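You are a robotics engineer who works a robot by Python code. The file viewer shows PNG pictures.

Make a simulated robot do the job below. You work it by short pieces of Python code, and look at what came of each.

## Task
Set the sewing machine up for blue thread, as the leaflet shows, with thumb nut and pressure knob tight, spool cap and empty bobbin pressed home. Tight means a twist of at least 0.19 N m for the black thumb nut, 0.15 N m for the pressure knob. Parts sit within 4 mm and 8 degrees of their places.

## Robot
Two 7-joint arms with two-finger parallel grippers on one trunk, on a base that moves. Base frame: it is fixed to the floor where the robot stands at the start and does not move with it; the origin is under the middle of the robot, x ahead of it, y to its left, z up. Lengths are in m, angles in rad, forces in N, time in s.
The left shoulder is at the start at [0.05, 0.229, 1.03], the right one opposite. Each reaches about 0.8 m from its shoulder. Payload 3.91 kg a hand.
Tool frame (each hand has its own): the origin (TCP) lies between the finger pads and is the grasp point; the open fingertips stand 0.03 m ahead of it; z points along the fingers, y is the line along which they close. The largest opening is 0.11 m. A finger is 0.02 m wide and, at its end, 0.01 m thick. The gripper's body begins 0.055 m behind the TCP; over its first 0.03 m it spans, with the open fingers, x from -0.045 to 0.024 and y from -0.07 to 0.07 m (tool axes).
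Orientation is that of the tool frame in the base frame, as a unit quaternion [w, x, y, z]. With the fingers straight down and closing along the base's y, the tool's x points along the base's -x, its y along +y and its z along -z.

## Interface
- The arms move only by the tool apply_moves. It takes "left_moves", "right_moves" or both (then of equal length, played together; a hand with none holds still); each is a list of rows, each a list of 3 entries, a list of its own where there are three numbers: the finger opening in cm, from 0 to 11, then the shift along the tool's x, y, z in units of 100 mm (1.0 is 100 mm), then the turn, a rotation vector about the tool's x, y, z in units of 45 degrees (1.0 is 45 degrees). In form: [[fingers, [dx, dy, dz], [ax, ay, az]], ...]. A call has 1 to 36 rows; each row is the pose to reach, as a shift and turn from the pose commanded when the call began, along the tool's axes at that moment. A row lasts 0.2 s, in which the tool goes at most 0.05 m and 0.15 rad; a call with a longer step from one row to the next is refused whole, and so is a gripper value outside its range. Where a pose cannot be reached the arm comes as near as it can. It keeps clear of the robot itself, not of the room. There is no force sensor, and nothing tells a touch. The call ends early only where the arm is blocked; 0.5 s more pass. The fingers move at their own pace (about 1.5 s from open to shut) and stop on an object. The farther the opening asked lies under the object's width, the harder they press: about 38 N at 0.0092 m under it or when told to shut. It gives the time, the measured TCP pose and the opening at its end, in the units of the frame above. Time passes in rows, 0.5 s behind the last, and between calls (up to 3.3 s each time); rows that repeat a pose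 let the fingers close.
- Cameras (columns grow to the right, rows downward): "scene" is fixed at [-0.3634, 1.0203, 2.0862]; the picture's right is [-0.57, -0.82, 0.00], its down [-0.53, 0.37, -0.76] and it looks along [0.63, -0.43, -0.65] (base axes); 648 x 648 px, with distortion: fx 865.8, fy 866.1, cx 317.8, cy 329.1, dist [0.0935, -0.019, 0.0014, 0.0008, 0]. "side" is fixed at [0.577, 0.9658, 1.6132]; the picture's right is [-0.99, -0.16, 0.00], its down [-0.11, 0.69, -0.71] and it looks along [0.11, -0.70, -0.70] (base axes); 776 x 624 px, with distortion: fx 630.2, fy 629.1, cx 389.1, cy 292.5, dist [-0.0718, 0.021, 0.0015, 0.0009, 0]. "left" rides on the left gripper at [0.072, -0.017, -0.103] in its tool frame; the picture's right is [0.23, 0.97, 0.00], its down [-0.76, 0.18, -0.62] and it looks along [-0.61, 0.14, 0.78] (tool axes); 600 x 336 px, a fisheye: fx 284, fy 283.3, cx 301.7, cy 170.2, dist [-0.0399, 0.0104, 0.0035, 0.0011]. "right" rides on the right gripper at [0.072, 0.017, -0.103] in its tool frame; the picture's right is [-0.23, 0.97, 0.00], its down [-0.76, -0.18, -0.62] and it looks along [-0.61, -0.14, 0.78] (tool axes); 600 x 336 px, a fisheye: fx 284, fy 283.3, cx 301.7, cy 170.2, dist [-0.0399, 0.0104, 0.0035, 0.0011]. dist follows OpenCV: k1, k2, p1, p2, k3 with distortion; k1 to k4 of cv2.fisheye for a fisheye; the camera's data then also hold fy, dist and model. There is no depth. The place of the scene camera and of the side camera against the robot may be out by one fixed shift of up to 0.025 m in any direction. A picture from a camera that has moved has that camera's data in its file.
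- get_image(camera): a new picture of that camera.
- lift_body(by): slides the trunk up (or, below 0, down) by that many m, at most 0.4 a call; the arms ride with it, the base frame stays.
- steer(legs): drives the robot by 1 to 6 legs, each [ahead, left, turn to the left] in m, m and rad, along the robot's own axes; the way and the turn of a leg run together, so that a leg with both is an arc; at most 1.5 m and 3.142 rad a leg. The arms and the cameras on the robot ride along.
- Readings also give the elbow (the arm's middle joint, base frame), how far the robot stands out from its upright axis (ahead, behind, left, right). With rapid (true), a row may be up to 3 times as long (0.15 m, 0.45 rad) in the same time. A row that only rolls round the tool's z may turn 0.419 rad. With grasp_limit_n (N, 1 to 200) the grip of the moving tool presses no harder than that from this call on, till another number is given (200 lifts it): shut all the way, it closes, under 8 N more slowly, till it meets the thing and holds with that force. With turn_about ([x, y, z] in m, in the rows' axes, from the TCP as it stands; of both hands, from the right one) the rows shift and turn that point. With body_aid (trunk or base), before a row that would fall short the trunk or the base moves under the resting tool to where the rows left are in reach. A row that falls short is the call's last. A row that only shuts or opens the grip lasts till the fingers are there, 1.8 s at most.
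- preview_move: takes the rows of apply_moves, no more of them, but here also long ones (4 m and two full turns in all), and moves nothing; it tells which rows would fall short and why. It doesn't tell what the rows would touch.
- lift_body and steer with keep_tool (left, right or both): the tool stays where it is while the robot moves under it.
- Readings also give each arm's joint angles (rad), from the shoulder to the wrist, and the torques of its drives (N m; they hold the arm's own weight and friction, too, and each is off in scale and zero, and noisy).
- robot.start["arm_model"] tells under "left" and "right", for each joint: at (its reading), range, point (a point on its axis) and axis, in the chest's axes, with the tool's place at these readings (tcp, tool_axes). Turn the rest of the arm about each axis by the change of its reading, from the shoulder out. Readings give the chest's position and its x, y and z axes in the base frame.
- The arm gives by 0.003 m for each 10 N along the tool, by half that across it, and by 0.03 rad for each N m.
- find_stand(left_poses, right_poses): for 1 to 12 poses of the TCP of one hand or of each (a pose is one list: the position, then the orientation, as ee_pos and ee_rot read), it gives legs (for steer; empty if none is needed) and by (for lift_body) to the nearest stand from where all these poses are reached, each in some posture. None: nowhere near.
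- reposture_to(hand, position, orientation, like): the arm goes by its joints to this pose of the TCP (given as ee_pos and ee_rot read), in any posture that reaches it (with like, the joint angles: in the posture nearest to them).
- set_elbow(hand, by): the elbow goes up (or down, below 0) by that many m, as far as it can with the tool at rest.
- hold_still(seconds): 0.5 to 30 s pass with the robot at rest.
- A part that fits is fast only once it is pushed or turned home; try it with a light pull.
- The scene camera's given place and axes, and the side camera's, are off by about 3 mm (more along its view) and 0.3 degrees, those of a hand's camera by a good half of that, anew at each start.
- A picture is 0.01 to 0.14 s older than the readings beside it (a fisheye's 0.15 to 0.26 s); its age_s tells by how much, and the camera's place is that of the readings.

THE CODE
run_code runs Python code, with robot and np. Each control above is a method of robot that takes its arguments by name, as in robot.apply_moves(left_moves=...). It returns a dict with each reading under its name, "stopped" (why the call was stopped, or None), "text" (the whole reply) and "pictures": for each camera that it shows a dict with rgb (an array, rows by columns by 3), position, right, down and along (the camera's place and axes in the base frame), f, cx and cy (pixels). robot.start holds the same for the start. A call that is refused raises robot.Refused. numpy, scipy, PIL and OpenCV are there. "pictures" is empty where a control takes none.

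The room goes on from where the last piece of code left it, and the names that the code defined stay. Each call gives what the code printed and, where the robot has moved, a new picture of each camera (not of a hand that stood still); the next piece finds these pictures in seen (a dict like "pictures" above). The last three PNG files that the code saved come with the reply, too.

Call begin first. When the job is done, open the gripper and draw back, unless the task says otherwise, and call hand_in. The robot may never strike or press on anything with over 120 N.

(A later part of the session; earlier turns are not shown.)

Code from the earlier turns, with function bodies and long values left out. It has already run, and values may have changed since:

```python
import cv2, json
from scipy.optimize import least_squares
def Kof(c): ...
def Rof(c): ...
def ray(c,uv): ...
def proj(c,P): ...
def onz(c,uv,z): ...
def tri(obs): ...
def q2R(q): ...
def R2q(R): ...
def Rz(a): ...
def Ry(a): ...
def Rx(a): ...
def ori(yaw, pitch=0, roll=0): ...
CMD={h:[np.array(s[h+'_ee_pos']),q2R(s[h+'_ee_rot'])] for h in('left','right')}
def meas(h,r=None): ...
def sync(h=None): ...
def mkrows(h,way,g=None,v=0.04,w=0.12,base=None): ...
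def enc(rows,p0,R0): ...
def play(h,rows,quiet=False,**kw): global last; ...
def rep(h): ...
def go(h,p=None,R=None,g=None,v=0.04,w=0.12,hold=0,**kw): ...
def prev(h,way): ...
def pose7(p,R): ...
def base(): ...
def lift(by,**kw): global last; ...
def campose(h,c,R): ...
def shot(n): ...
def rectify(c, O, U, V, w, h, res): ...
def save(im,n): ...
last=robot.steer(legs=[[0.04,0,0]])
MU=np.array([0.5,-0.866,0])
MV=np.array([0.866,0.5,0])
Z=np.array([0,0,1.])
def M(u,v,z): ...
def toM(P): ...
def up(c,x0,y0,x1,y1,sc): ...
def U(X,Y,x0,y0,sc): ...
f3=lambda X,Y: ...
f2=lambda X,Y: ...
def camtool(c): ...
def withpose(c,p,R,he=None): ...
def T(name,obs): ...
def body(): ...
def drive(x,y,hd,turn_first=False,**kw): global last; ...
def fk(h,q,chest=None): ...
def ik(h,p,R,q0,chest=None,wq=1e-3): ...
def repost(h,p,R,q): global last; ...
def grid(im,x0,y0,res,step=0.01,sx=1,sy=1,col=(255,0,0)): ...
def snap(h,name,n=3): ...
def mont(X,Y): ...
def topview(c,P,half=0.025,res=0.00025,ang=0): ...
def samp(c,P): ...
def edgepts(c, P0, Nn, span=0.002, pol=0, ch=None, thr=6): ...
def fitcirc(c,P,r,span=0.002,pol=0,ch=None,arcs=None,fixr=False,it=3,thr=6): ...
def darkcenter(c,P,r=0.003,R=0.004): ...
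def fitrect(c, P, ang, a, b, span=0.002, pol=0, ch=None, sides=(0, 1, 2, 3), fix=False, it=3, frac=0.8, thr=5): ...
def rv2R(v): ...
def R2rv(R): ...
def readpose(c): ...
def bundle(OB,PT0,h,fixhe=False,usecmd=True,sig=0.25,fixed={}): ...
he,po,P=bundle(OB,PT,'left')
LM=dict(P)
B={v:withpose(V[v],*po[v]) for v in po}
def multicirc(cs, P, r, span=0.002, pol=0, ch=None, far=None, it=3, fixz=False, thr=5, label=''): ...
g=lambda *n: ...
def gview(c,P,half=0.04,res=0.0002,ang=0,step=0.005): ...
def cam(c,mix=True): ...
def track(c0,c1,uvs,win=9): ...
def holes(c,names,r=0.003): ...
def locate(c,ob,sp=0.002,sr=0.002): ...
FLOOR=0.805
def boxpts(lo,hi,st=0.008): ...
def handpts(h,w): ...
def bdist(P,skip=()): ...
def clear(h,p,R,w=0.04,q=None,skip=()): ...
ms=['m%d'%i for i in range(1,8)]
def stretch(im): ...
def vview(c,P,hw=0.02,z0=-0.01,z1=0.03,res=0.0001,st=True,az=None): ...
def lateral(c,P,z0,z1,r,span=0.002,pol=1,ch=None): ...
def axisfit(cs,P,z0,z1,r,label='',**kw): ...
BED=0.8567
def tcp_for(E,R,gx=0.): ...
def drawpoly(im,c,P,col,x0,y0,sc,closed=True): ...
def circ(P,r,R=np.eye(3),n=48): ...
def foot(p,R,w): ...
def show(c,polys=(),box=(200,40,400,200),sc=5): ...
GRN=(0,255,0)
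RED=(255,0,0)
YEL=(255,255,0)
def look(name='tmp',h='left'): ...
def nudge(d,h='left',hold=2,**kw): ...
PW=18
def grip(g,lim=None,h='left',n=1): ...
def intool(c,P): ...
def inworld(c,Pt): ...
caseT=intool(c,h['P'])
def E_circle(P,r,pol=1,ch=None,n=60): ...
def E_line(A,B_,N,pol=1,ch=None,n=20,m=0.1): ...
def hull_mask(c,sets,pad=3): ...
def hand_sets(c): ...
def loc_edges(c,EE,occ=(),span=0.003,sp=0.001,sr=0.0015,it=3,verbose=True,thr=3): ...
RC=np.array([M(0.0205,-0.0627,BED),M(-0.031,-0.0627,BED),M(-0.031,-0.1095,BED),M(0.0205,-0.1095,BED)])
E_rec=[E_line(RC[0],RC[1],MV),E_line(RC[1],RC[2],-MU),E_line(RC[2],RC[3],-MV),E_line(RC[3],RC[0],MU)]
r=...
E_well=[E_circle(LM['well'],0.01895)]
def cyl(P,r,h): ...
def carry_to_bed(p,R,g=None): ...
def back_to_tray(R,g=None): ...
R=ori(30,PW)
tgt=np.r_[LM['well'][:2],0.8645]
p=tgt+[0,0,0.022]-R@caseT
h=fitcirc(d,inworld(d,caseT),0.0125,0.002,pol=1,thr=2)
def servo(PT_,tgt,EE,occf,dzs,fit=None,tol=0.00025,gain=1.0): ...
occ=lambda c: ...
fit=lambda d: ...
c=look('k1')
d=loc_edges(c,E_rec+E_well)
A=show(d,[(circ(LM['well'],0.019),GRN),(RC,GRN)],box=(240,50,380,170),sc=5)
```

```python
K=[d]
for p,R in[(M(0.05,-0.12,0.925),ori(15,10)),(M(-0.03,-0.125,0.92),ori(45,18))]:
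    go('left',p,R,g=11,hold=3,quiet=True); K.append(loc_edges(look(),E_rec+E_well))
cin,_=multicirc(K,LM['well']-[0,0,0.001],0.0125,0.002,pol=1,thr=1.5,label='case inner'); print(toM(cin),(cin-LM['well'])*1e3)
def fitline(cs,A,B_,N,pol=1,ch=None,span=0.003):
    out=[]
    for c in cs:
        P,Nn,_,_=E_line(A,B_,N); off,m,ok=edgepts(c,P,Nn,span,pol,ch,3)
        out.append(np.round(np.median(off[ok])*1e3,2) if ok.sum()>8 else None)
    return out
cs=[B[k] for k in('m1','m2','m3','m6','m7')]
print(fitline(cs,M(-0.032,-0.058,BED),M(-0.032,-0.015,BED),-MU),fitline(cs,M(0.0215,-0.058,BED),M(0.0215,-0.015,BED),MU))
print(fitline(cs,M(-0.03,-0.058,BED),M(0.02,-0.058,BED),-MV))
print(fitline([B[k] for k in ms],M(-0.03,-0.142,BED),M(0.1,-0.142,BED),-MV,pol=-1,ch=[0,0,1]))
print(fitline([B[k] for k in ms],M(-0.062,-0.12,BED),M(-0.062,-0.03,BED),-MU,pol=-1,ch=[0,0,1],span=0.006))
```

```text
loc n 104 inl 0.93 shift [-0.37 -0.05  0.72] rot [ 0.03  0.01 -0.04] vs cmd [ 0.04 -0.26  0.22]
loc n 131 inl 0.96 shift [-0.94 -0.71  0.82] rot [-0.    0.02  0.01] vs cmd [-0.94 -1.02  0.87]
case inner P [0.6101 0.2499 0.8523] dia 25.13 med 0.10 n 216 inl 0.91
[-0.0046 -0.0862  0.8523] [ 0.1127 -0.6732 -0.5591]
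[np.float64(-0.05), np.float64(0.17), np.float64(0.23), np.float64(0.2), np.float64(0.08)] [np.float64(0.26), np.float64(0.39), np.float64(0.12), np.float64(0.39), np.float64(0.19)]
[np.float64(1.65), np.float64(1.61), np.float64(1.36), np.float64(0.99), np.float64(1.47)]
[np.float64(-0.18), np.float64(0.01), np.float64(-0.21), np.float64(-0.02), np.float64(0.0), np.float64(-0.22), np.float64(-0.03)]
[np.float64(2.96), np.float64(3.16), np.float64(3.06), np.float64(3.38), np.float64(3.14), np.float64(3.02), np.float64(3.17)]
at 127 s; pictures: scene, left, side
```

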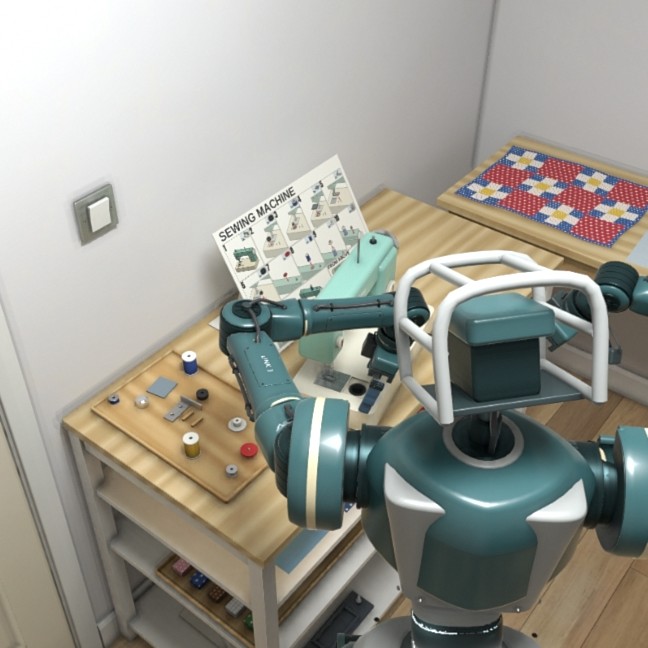

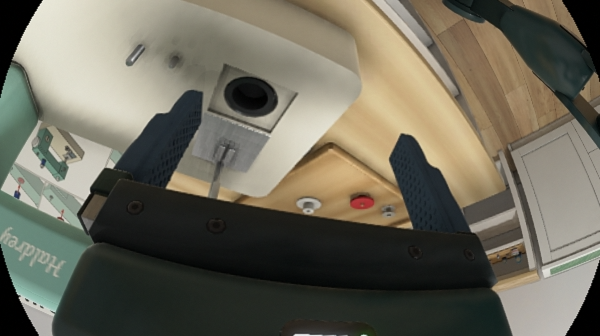

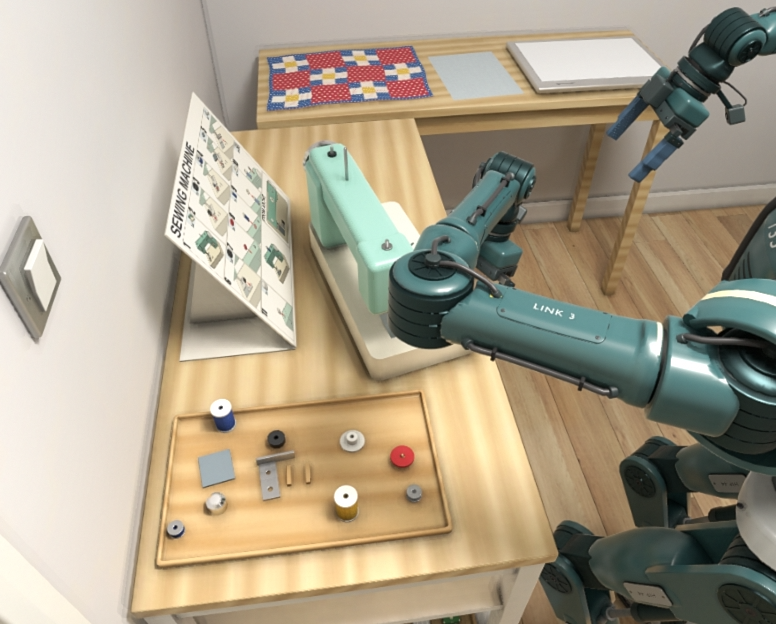

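```python
LM['casein']=cin
E_np=[E_line(M(-0.0321,-0.058,BED),M(-0.0321,-0.012,BED),-MU),E_line(M(0.0218,-0.058,BED),M(0.0218,-0.012,BED),MU)]
E_bed=[E_line(M(-0.045,-0.1419,BED),M(0.2,-0.1419,BED),-MV,-1,[0,0,1],n=40,m=0.02),E_line(M(-0.0651,-0.12,BED),M(-0.0651,0.0,BED),-MU,-1,[0,0,1],n=25,m=0.02)]
back_to_tray(ori(10,PW),g=3.2)
R=ori(17,PW); pg=tcp_for(LM['bbob']-[0,0,0.0048],R,0.0045)
prev('left',[(pg+[0,0,0.08],R),(pg,R)])
go('left',pg+[0,0,0.08],R,quiet=True)
go('left',pg+[0,0,0.018],R,hold=2,v=0.02)
c=look(); h=fitcirc(c,LM['bbob'],0.0103,0.002,pol=-1,ch=[0,0,1]); print(h['P']-LM['bbob'],h['r'],h['frac'])
A=show(c,[(circ(LM['bbob'],0.0103),GRN)]+[(f,RED) for f in foot(pg,R,0.032)],box=(230,40,380,170),sc=5)
save(A,'a.png')
save(np.hstack([gview(B[k],np.r_[LM['bbob'][:2],0.811],0.04,0.0002,17) for k in('y3','y4','y9')]),'b.png')
```

```text
every row is in reach
left t=134 pos [0.8989 0.6453 0.8594] err mm [-0.2 -1.2  0.6] rot err deg [-0.04  0.08  0.11] w 0.032 q [ 1.44  1.27 -1.79  1.01  1.49 -1.04  0.81]
[0.0006 0.0005 0.    ] 0.010359795661378129 0.9583333333333334
at 134 s; pictures: scene, left, side, a.png, b.png
```

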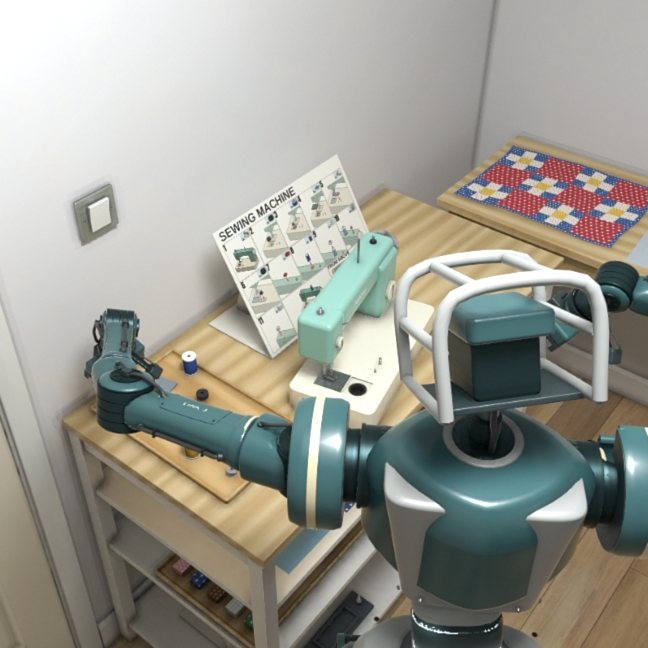

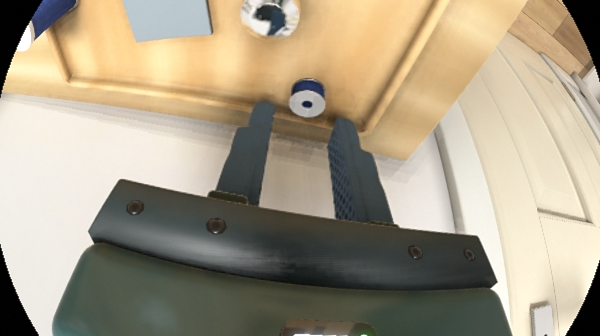

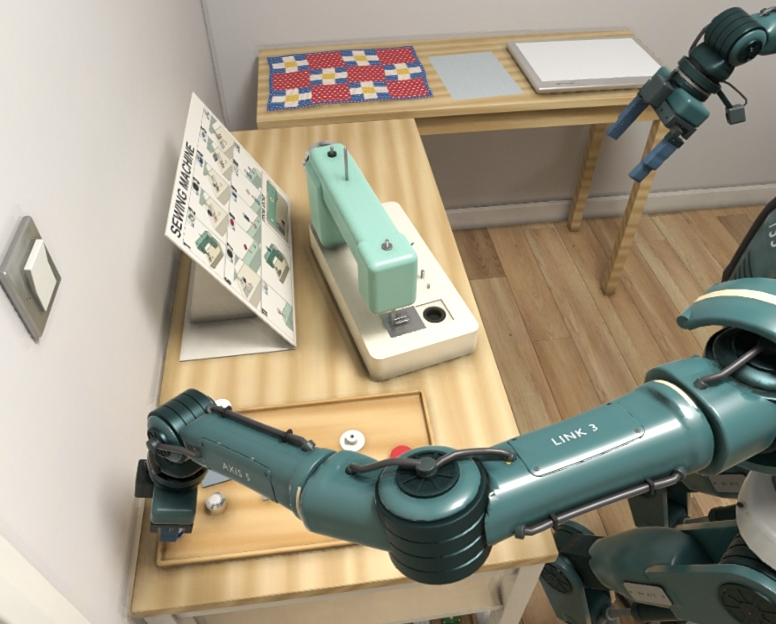

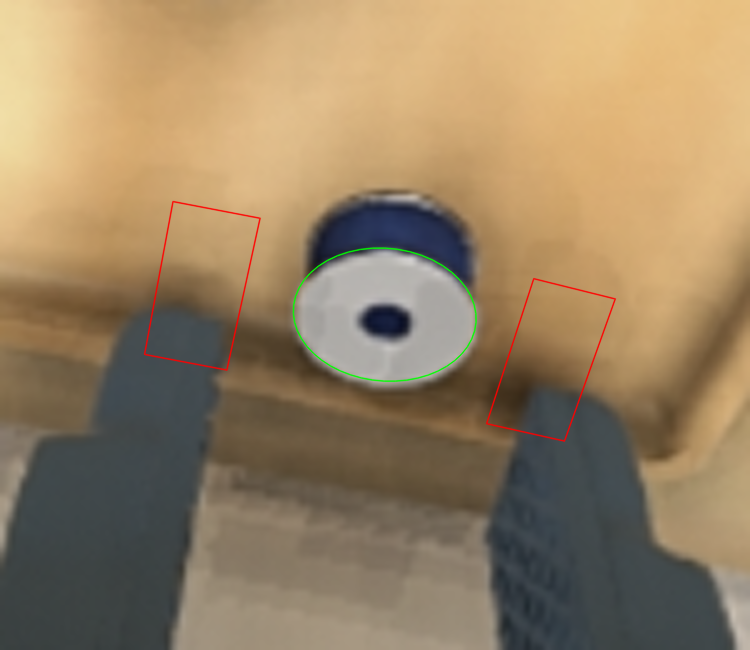

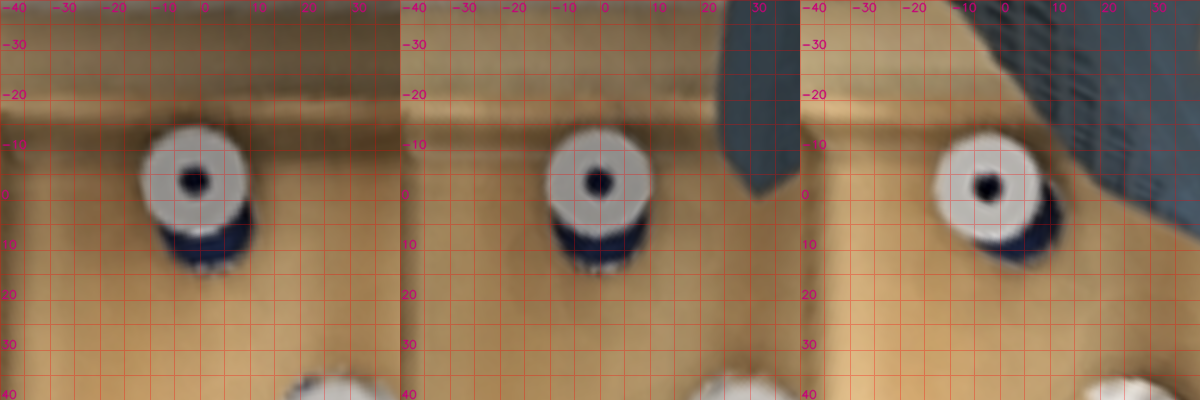

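```python
def pick(Ptop,R,pg,fitf,gopen,lim,box=(230,60,380,180),dia=0.02,ht=0.01,lift=0.03):
    go('left',pg+[0,0,0.006],R,g=gopen,v=0.01,hold=2,quiet=True)
    c=look(); e=fitf(c,Ptop)-Ptop+(CMD['left'][0]-c['pose'][0])*[1,1,0]; print('offset',(e*1e3).round(2))
    if np.linalg.norm(e)>0.003: raise RuntimeError('offset too big')
    go('left',pg+e,hold=2,quiet=True)
    c=look(); print('pre',intool(c,fitf(c,Ptop))*1e3,'want',R.T@(Ptop-pg)*1e3)
    grip(0,lim,n=3)
    c=look(); Pt=intool(c,fitf(c,Ptop)); print('held',Pt*1e3)
    A=show(c,[(circ(inworld(c,Pt),dia/2),GRN)],box=box)
    nudge([0,0,lift],v=0.01)
    c=look(); print('lifted',intool(c,fitf(c,inworld(c,Pt)))*1e3,last['left_gripper_width'])
    save(np.hstack([A,show(c,[(circ(inworld(c,Pt),dia/2),GRN),(circ(inworld(c,Pt)-[0,0,ht],dia/2),YEL)],box=box)]),'a.png')
    return Pt
fhole=lambda c,P:fitcirc(c,darkcenter(c,P,R=0.003),0.003,0.0015,pol=1,thr=3)['P']
pg=tcp_for(LM['bbob']-[0,0,0.0048],R,0.003)
bobT=pick(LM['bbob'],R,pg,fhole,3.0,10,dia=0.0206,ht=0.0106)
```

```text
offset [1.11 0.88 0.  ]
pre [ 2.1877  0.7396 25.1647] want [ 1.5167 -0.     25.4349]
width 0.0197
held [ 1.9263 -0.1226 25.2552]
lifted [ 1.9276 -0.1298 25.2548] 0.0197
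at 138 s; pictures: scene, left, side, a.png
```

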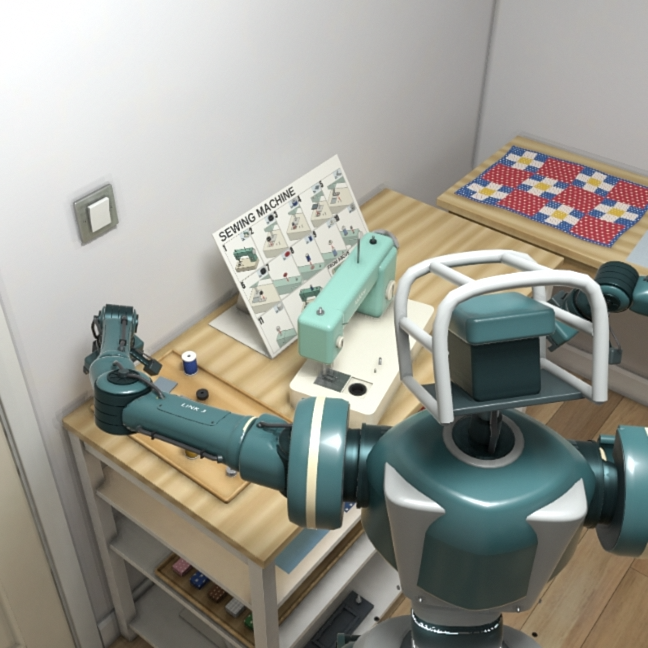

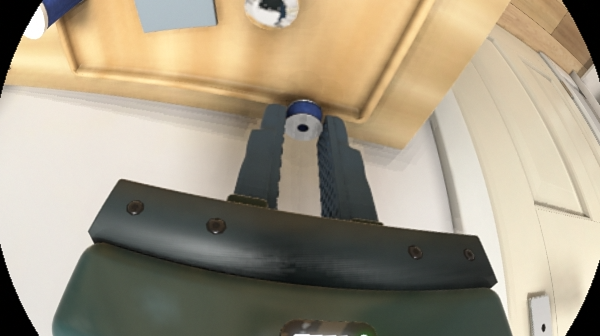

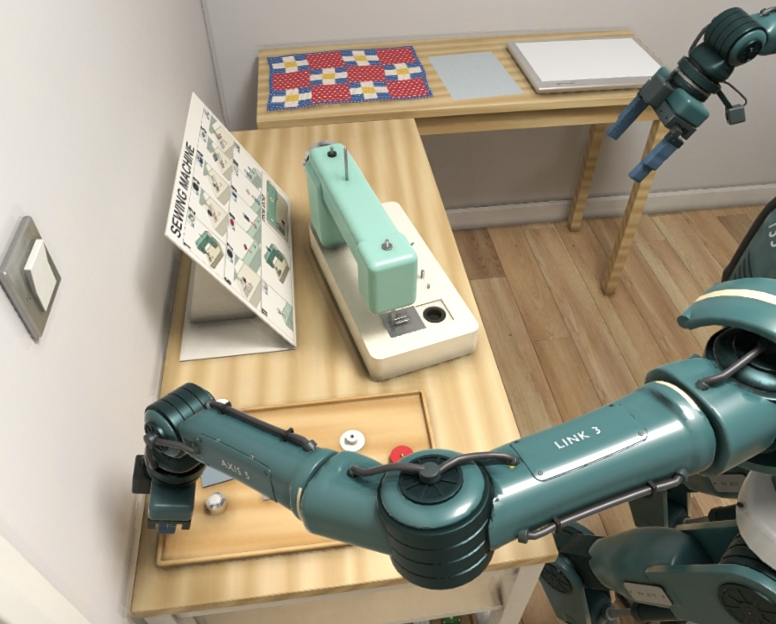

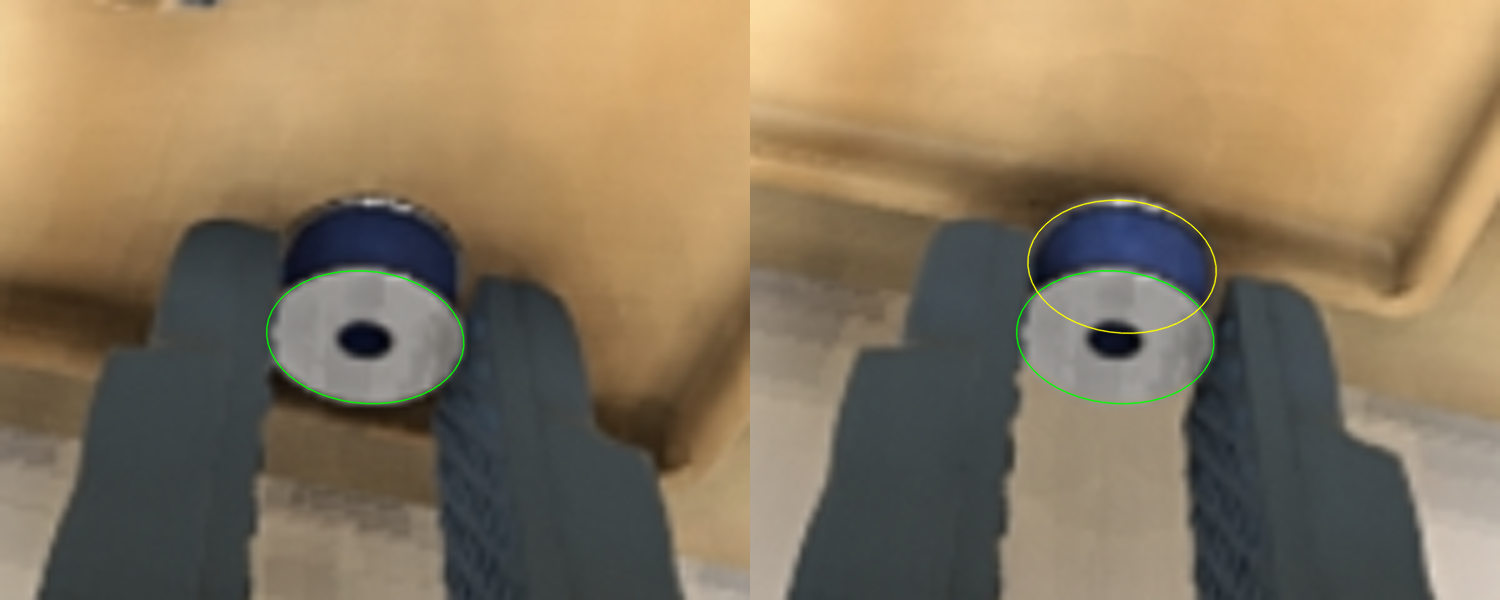

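```python
EB=E_rec+E_well+E_np+E_bed
R=ori(30,PW); tgt=np.r_[LM['casein'][:2],0.8609]; p=tgt+[0,0,0.022]-R@bobT
print(clear('left',p,R,0.025))
carry_to_bed(p,R)
occ=lambda c:[cyl(inworld(c,bobT),0.0105,0.011)]
fit=lambda d:(intool(d,fhole(d,inworld(d,bobT)))*1e3).round(2)
def servo(PT_,tgt,EE,occf,dzs,fit=None,tol=0.0005,n=3):
    for dz in dzs:
        for i in range(n+1):
            c=look(); d=loc_edges(c,EE,occf(c),verbose=False)
            e=inworld(d,PT_)-(np.array(tgt)+dz*Z)
            print('dz %.1f'%(dz*1e3),'err',(e*1e3).round(2),'vs cmd',((d['pose'][0]-c['cmd'][0])*1e3).round(2),'n',d['n'],'inl %.2f'%d['inl'],('inhand %s'%(fit(d),) if fit else ''))
            if np.linalg.norm(e)<tol or i==n: break
            nudge(-e,v=0.01)
    return d
d=servo(bobT,tgt,EB,occ,[0.022,0.005,0.0],fit)
save(show(d,[(circ(LM['casein'],0.0125),GRN),(RC,GRN),(circ(inworld(d,bobT)-0.011*Z,0.0103),YEL)],box=(220,50,400,180),sc=6),'a.png')
```

```text
([(0.0133, 'box', 'dial'), (0.0323, 'body', 'dial'), (0.039, 'fing', 'dial')], array([ 1.58,  0.54, -1.76,  1.65,  1.34, -1.6 ,  2.35]), 0.0)
left t=144 pos [0.6052 0.247  0.9064] err mm [ 0.4  0.  -1.1] rot err deg [0.02 0.13 0.06] w 0.0197 q [ 1.41  0.56 -1.56  1.65  1.2  -1.73  2.31]
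dz 22.0 err [ 0.44  0.21 -1.38] vs cmd [ 0.48  0.2  -1.37] n 112 inl 0.86 inhand [ 1.99 -0.12 25.24]
dz 22.0 err [-0.4  -0.55  1.02] vs cmd [ 0.06 -0.33 -0.35] n 117 inl 0.86 inhand [ 2.   -0.12 25.23]
dz 22.0 err [-0.3  -0.48  0.05] vs cmd [-0.25 -0.83 -0.31] n 116 inl 0.87 inhand [ 2.   -0.14 25.23]
dz 22.0 err [ 0.25  0.4  -0.17] vs cmd [ 0.01 -0.43 -0.47] n 117 inl 0.86 inhand [ 1.99 -0.13 25.23]
dz 5.0 err [ 0.22  0.37 16.9 ] vs cmd [-0.02 -0.46 -0.41] n 117 inl 0.87 inhand [ 1.99 -0.14 25.23]
dz 5.0 err [-0.41 -0.39  0.01] vs cmd [-0.42 -0.88 -0.4 ] n 115 inl 0.86 inhand [ 1.99 -0.12 25.23]
dz 5.0 err [ 0.04 -0.12 -0.06] vs cmd [-0.38 -1.   -0.46] n 112 inl 0.86 inhand [ 1.99 -0.14 25.23]
dz 0.0 err [ 0.05 -0.11  4.91] vs cmd [-0.37 -0.99 -0.49] n 112 inl 0.86 inhand [ 1.99 -0.13 25.24]
dz 0.0 err [-0.02  1.48  0.14] vs cmd [-0.38  0.5  -0.34] n 112 inl 0.88 inhand [ 1.99 -0.14 25.24]
dz 0.0 err [ 0.1  -0.38 -0.24] vs cmd [-0.27  0.1  -0.59] n 113 inl 0.88 inhand [ 2.   -0.14 25.23]
at 149 s; pictures: scene, left, side, a.png
```

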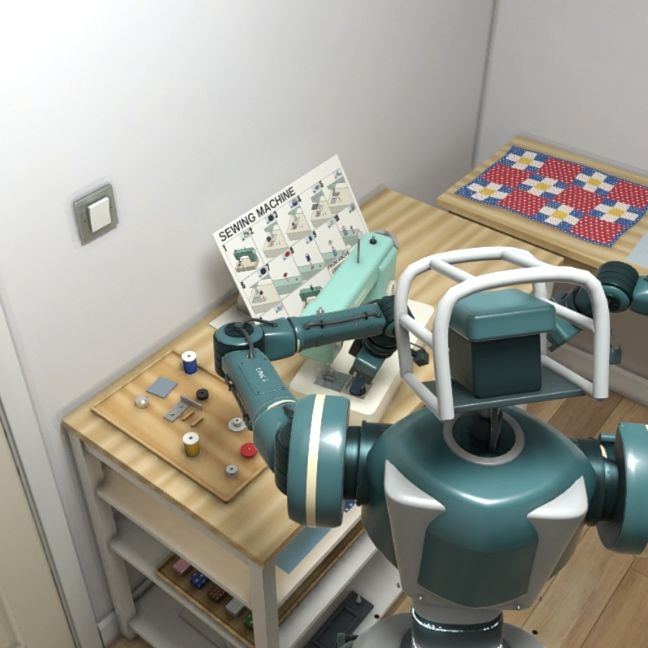

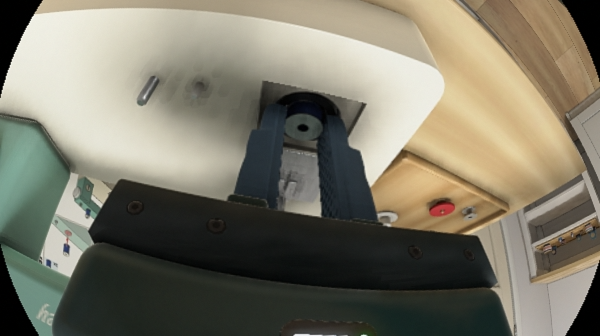

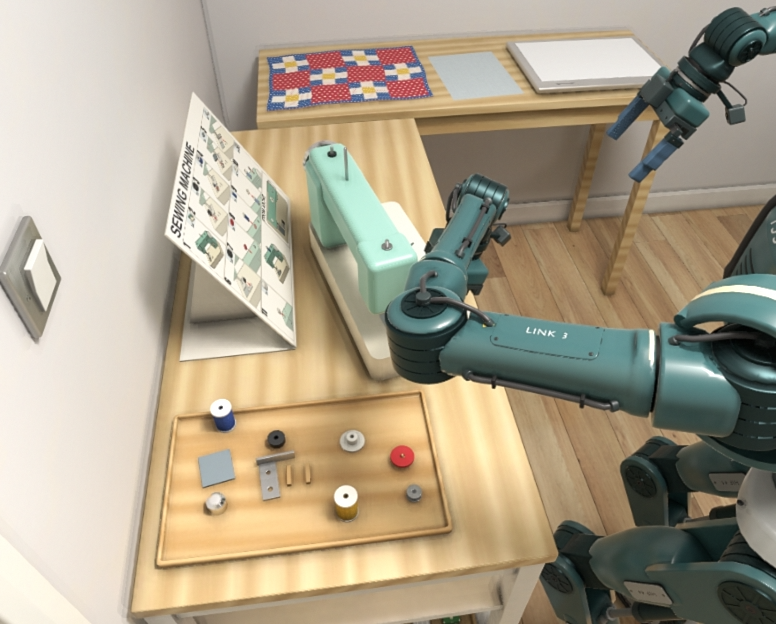

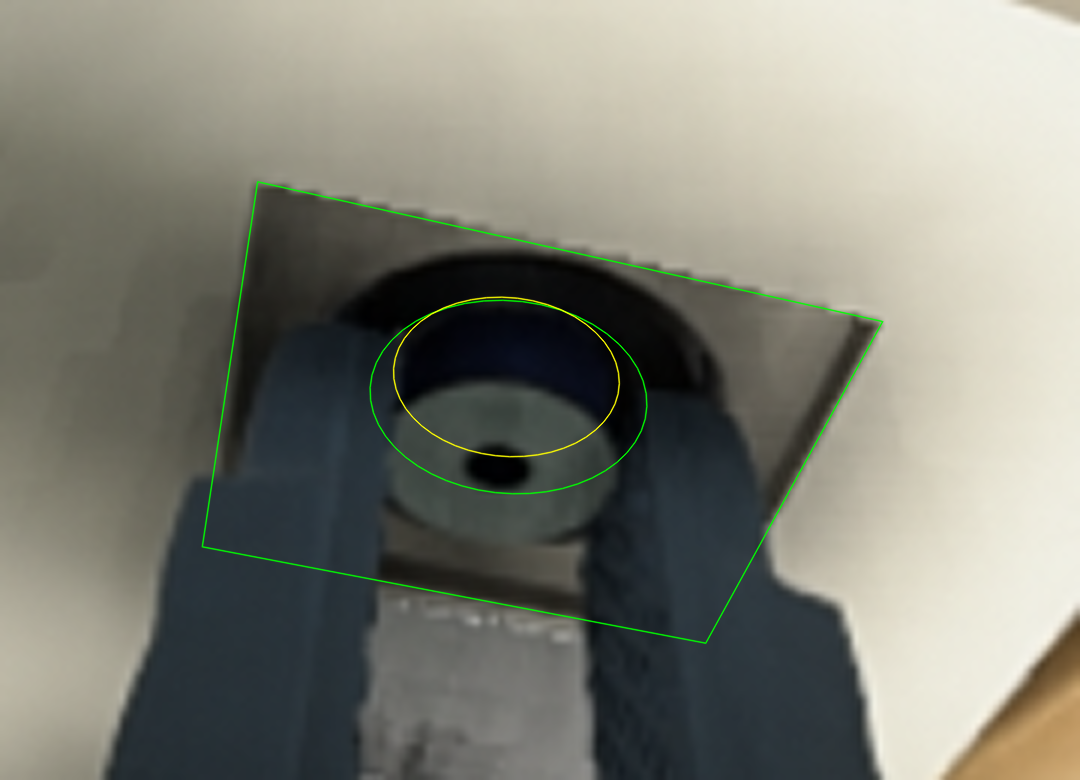

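```python
grip(2.5,n=3)
nudge([0,0,0.02],v=0.01)
K=[]
for p,R in[(M(-0.005,-0.108,0.915),ori(30,5)),(M(0.04,-0.12,0.925),ori(15,10)),(M(-0.03,-0.125,0.92),ori(45,18))]:
    go('left',p,R,g=9,hold=3,quiet=True,v=0.02); K.append(loc_edges(look(),EB))
bP,_=multicirc(K,LM['casein'],0.0103,0.003,pol=-1,thr=3,label='bobbin top'); print((bP-LM['well'])*1e3)
save(np.hstack([gview(c,bP,0.03,0.00015,30) for c in K]),'a.png')
```

```text
width 0.0246
loc n 213 inl 0.99 shift [ 0.1  0.6 -0. ] rot [-0.01  0.04 -0.13] vs cmd [ 0.53 -0.05  0.06]
loc n 174 inl 0.97 shift [-0.25 -0.21  0.02] rot [ 0.    0.01 -0.09] vs cmd [ 0.03 -0.44 -0.28]
loc n 170 inl 0.98 shift [-0.03 -1.12  0.02] rot [-0.04  0.02  0.01] vs cmd [ 0.37 -0.98 -0.18]
bobbin top P [0.6102 0.2494 0.8515] dia 20.83 med 0.08 n 217 inl 0.99
[ 0.2539 -1.1895 -1.3473]
at 155 s; pictures: scene, left, side, a.png
```

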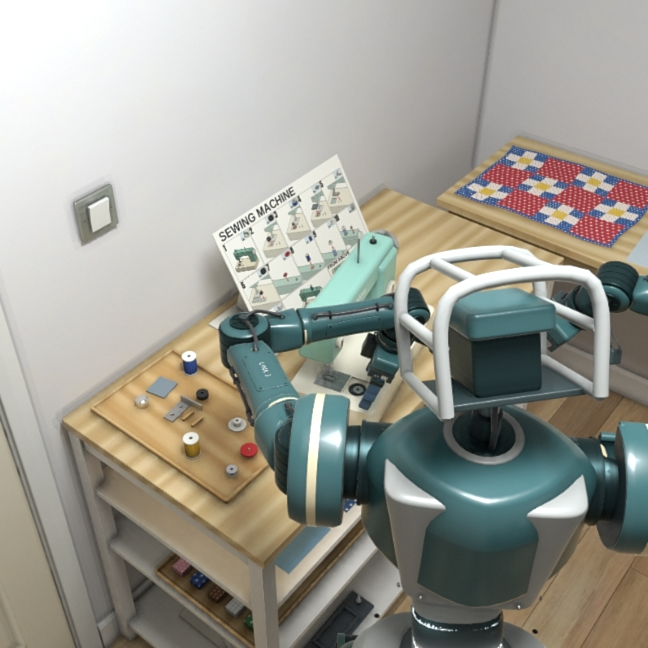

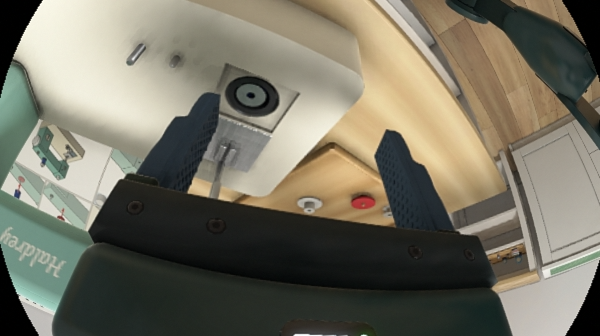

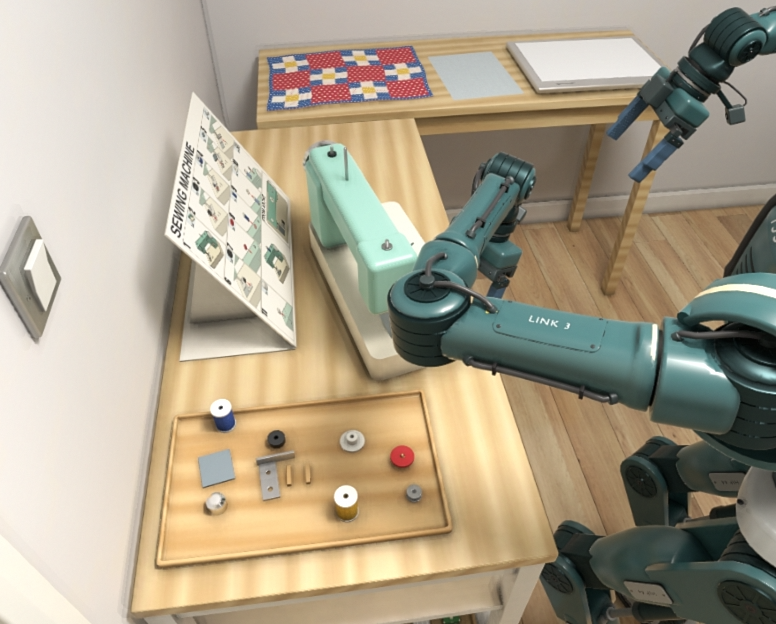

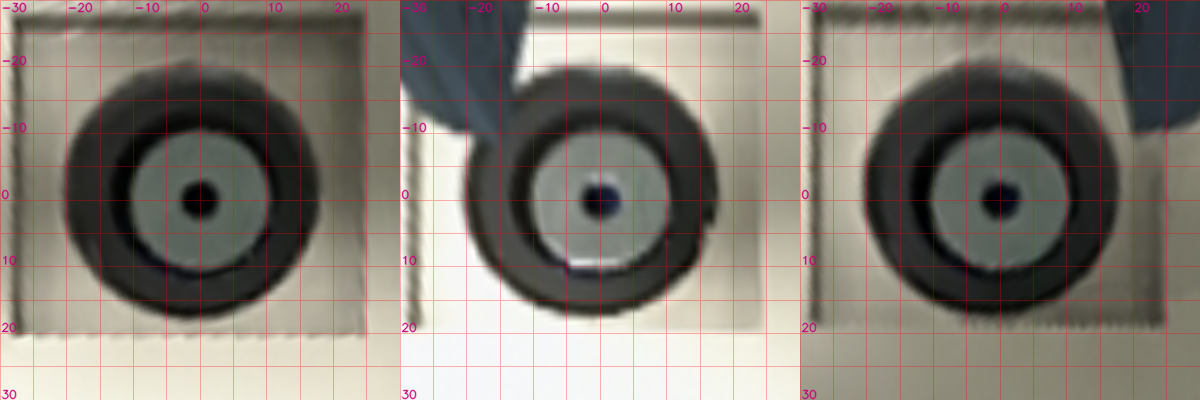

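```python
def fitbox(cs,x0,zb,pol=1,ch=[1,0,-1],free=(0,1,2,3,4,5),span=0.002,occ=None,verbose=True):
    # x: cx,cy,ang(rad),a,b,t ; silhouette edges only
    x=np.array(x0,float); free=list(free)
    def geo(x):
        e=np.array([np.cos(x[2]),np.sin(x[2]),0]);f=np.array([-e[1],e[0],0]); return np.array([x[0],x[1],zb]),[(e,x[3],f,x[4]),(f,x[4],-e,x[3]),(-e,x[3],-f,x[4]),(-f,x[4],e,x[3])]
    for it in range(3):
        Cc,S=geo(x); data=[]
        for c in cs:
            mask=hull_mask(c,hand_sets(c),2) if 'pose' in c else None
            for sd,(n,dd,t,l) in enumerate(S):
                top=(c['position']-Cc)@n<dd
                P0=Cc+n*dd+np.linspace(-l*.85,l*.85,25)[:,None]*t+top*x[5]*Z; Nn=np.tile(n,(25,1))
                off,m,ok=edgepts(c,P0,Nn,span if it==0 else 0.0012,pol,ch,3)
                if mask is not None:
                    iu=np.clip(np.round(proj(c,P0)).astype(int),0,[599,335]); ok&=mask[iu[:,1],iu[:,0]]==0
                if ok.sum()>2: data.append((c['position'],sd,top,(P0+off[:,None]*Nn)[ok]))
        def f(y):
            xx=x.copy(); xx[free]=y; Cc,S=geo(xx); out=[]
            for o,sd,top,E in data:
                Q=o+(E-o)*((zb+top*xx[5]-o[2])/(E[:,2]-o[2]))[:,None]; out.append((Q-Cc)@S[sd][0]-S[sd][1])
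            return np.concatenate(out+[(y-np.array(x0)[free])*0.02])*1e3
        x[free]=least_squares(f,x[free],loss='cauchy',f_scale=0.15,x_scale=1e-3).x
    r=f(x[free])
    if verbose: print('box c',x[:2],'ang %.2f'%np.degrees(x[2]),'size',(x[3:5]*2e3).round(2),'t %.2f'%(x[5]*1e3),'n',len(r),'inl %.2f'%(np.abs(r)<0.3).mean())
    return x
for k in po: B[k]['w']=0.11
plx=fitbox([B['y%d'%i] for i in(2,3,4,5,6,7,9,10)],[0.884,0.551,np.radians(27.6),0.0225,0.025,0.003],FLOOR)
back_to_tray(ori(25,4),g=5.8)
PP=4; R=ori(np.degrees(plx[2]),PP); e=Rz(np.degrees(plx[2]))[:,0]
pg=tcp_for(np.r_[plx[:2],FLOOR+0.0007]-0.0215*e,R,0.01)
prev('left',[(pg+[0,0,0.08],R),(pg,R)])
go('left',pg+[0,0,0.08],R,quiet=True)
go('left',pg+[0,0,0.012],R,hold=2,v=0.02)
c=look(); fitbox([c],plx,FLOOR,free=(0,1,2))
def rect(x,z):
    e=np.array([np.cos(x[2]),np.sin(x[2]),0]);f=np.array([-e[1],e[0],0]); return np.array([np.r_[x[:2],z]+i*e*x[3]+j*f*x[4] for i,j in[(1,1),(1,-1),(-1,-1),(-1,1)]])
save(show(c,[(rect(plx,FLOOR+plx[5]),GRN)]+[(f,RED) for f in foot(pg,R,0.058)],box=(180,20,430,200),sc=5),'a.png')
```

```text
box c [0.8839 0.5511] ang 27.75 size [45.23 49.23] t 2.74 n 805 inl 0.97
every row is in reach
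left t=162 pos [0.8709 0.545  0.8485] err mm [-1.   0.3  0.2] rot err deg [ 0.08  0.01 -0.21] w 0.058 q [ 1.25  1.04 -1.44  0.86  1.48 -1.32  1.01]
box c [0.8846 0.5514] ang 27.86 size [45.23 49.23] t 2.74 n 103 inl 0.78
at 162 s; pictures: scene, left, side, a.png
```

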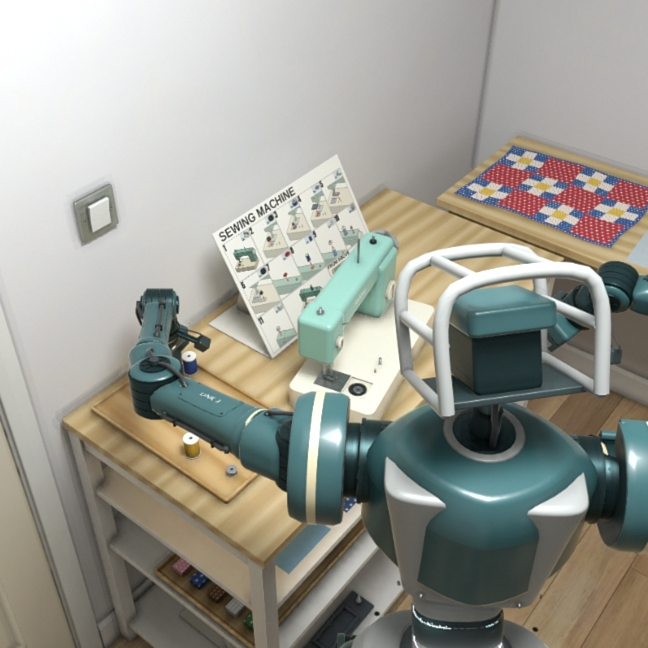

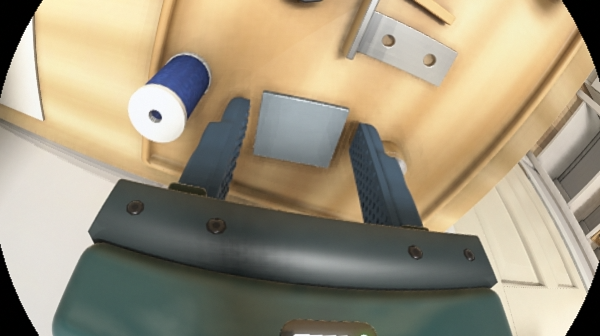

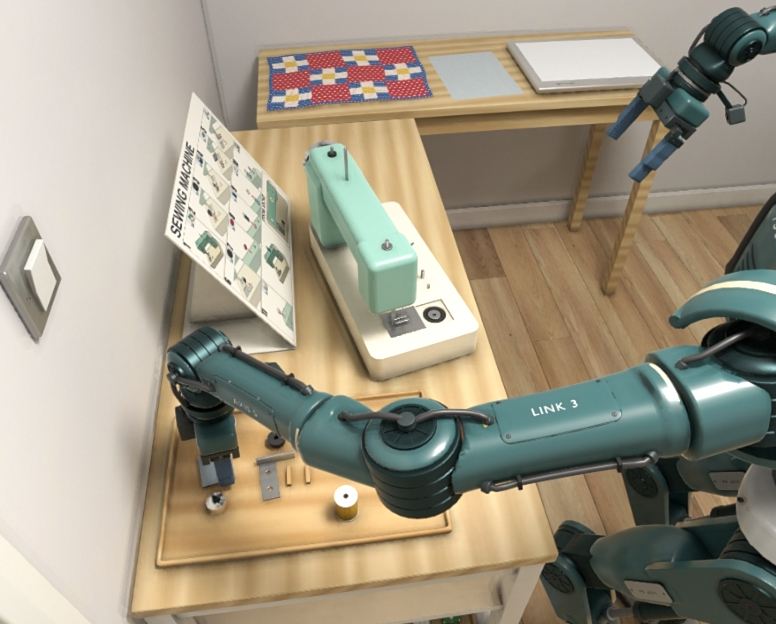

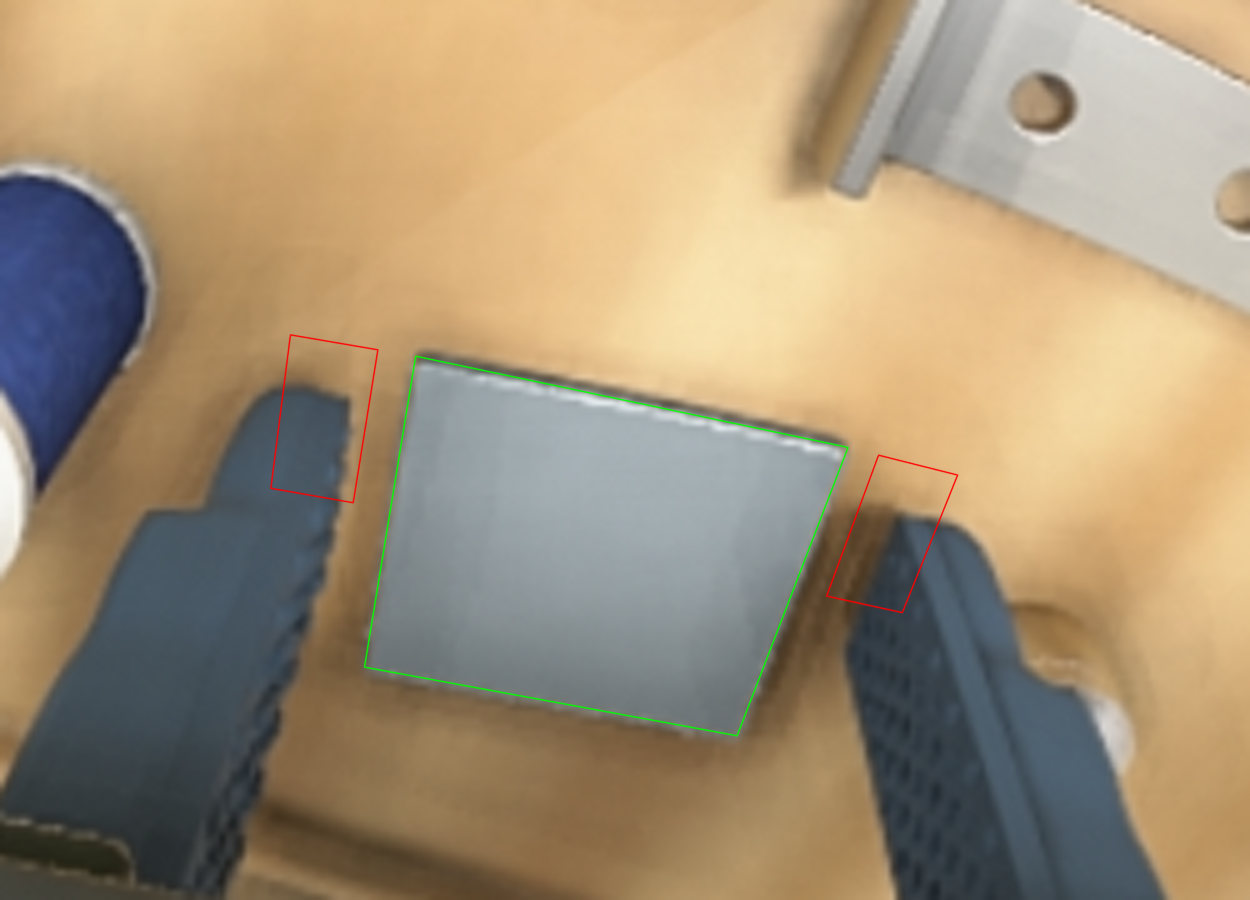

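```python
E_tray=[E_circle(LM['blue'],0.0149,-1,[0,0,1]),E_circle(LM['blue'],0.0032,1,n=20),E_circle(LM['gh1'],0.0032,1,[-.3,0,1],n=20),E_circle(LM['gh2'],0.0037,1,[-.3,0,1],n=20)]
rc=rect(plx,FLOOR+plx[5]); f_=np.array([-e[1],e[0],0])
E_pl=[E_line(rc[0],rc[1],e,1,[1,0,-1]),E_line(rc[1],rc[2],-f_,1,[1,0,-1]),E_line(rc[3],rc[0],f_,1,[1,0,-1])]
for dz in[0.003,0.002,0.001,0,-0.001,-0.002]:
    go('left',pg+[0.0005,0.0002,dz],hold=2,quiet=True,v=0.01)
    c=look(); d=loc_edges(c,E_tray+E_pl,verbose=False)
    print(dz,'n',d['n'],'%.2f'%d['inl'],'vs cmd',((d['pose'][0]-c['cmd'][0])*1e3).round(2),'corner z',inworld(d,[0.01,0,0.03])[2].round(5),last['left_joint torques'][:4])
    if (d['pose'][0]-c['cmd'][0])[2]>0.0013: break
```

```text
0.003 n 174 0.87 vs cmd [-0.45 -0.05 -0.15] corner z 0.80855 [12.86, 3.1, 4.85, 0.37]
0.002 n 175 0.89 vs cmd [ 0.2   0.84 -0.28] corner z 0.80743 [12.6, 3.4, 4.63, 0.23]
0.001 n 175 0.86 vs cmd [0.2  0.94 0.18] corner z 0.80689 [12.75, 3.18, 4.43, 0.21]
0 n 176 0.89 vs cmd [0.13 0.87 0.13] corner z 0.80584 [12.22, 3.07, 4.49, 0.35]
-0.001 n 176 0.89 vs cmd [0.11 0.77 0.6 ] corner z 0.80531 [13.21, 3.72, 4.54, 0.43]
-0.002 n 176 0.90 vs cmd [0.16 0.89 1.37] corner z 0.80507 [12.33, 3.08, 3.96, 0.57]
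at 167 s; pictures: scene, left, side
```

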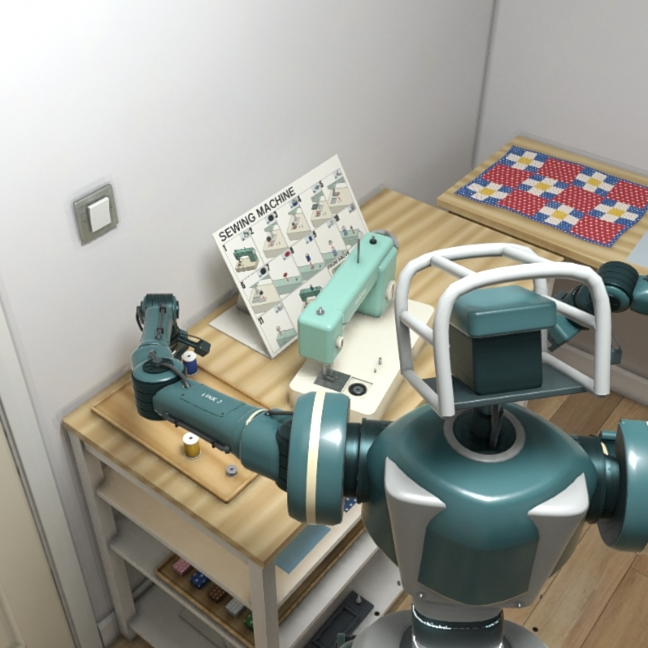

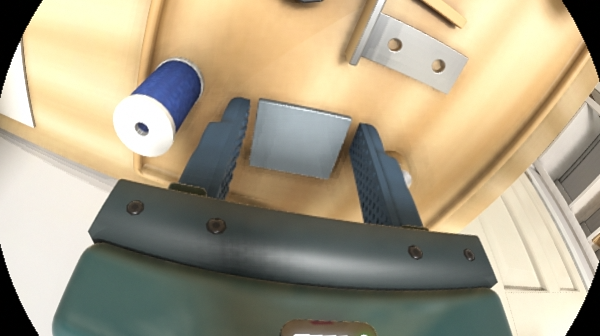

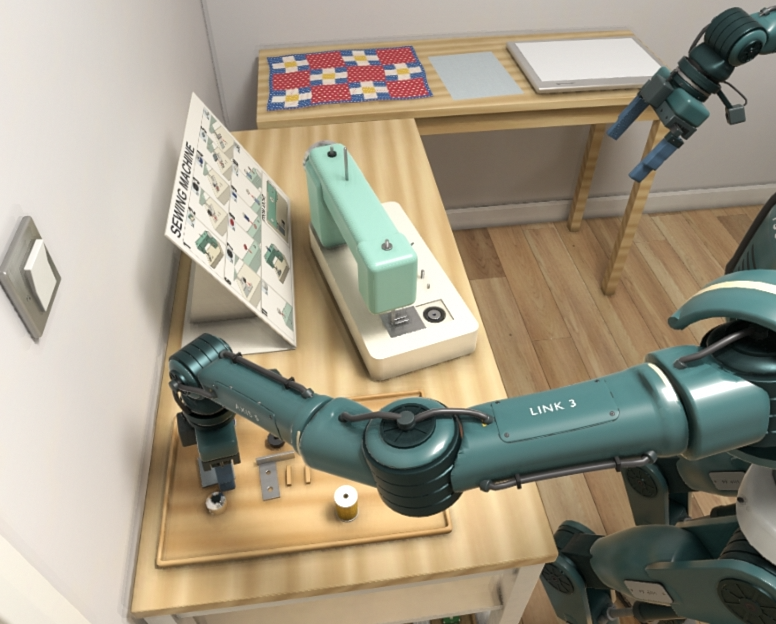

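```python
go('left',pg+[0.0005,0.0002,0.0001],hold=1,quiet=True)
go('left',pg+[0.0,-0.0007,-0.0001],hold=2,quiet=True)
c=look(); d=loc_edges(c,E_tray+E_pl); print('corner z',inworld(d,[0.01,0,0.03])[2].round(5), 'centre in tool',intool(d,np.r_[plx[:2],FLOOR+plx[5]])*1e3)
grip(0,18,n=3)
c=look(); d=loc_edges(c,E_tray); x=fitbox([d],plx,FLOOR,free=(0,1,2),pol=0,ch=None)
plT=np.array([intool(d,P) for P in rect(x,FLOOR+x[5])]); print(plT*1e3)
A=show(d,[(rect(x,FLOOR+x[5]),GRN)],box=(230,80,380,200))
nudge([0,0,0.02],v=0.006)
c=look(); print(last['left_gripper_width'])
save(np.hstack([A,show(c,[([inworld(c,P) for P in plT],GRN)],box=(230,80,380,200))]),'a.png')
```

```text
loc n 167 inl 0.88 shift [0.72 0.57 0.45] rot [-0.07  0.18 -0.03] vs cmd [0.68 0.4  0.4 ]
corner z 0.80601 centre in tool [-11.1072   0.6441  29.7391]
width 0.0487
loc n 117 inl 0.85 shift [-0.22  0.16  0.7 ] rot [ 0.05  0.09 -0.03] vs cmd [-0.32  0.05  0.62]
box c [0.8854 0.5515] ang 27.93 size [45.23 49.23] t 2.74 n 58 inl 0.64
[[-35.9776  24.9711  31.8055]
 [-36.3341 -24.254   31.7766]
 [  8.7779 -24.5788  28.5202]
 [  9.1345  24.6463  28.5491]]
0.0487
at 170 s; pictures: scene, left, side, a.png
```

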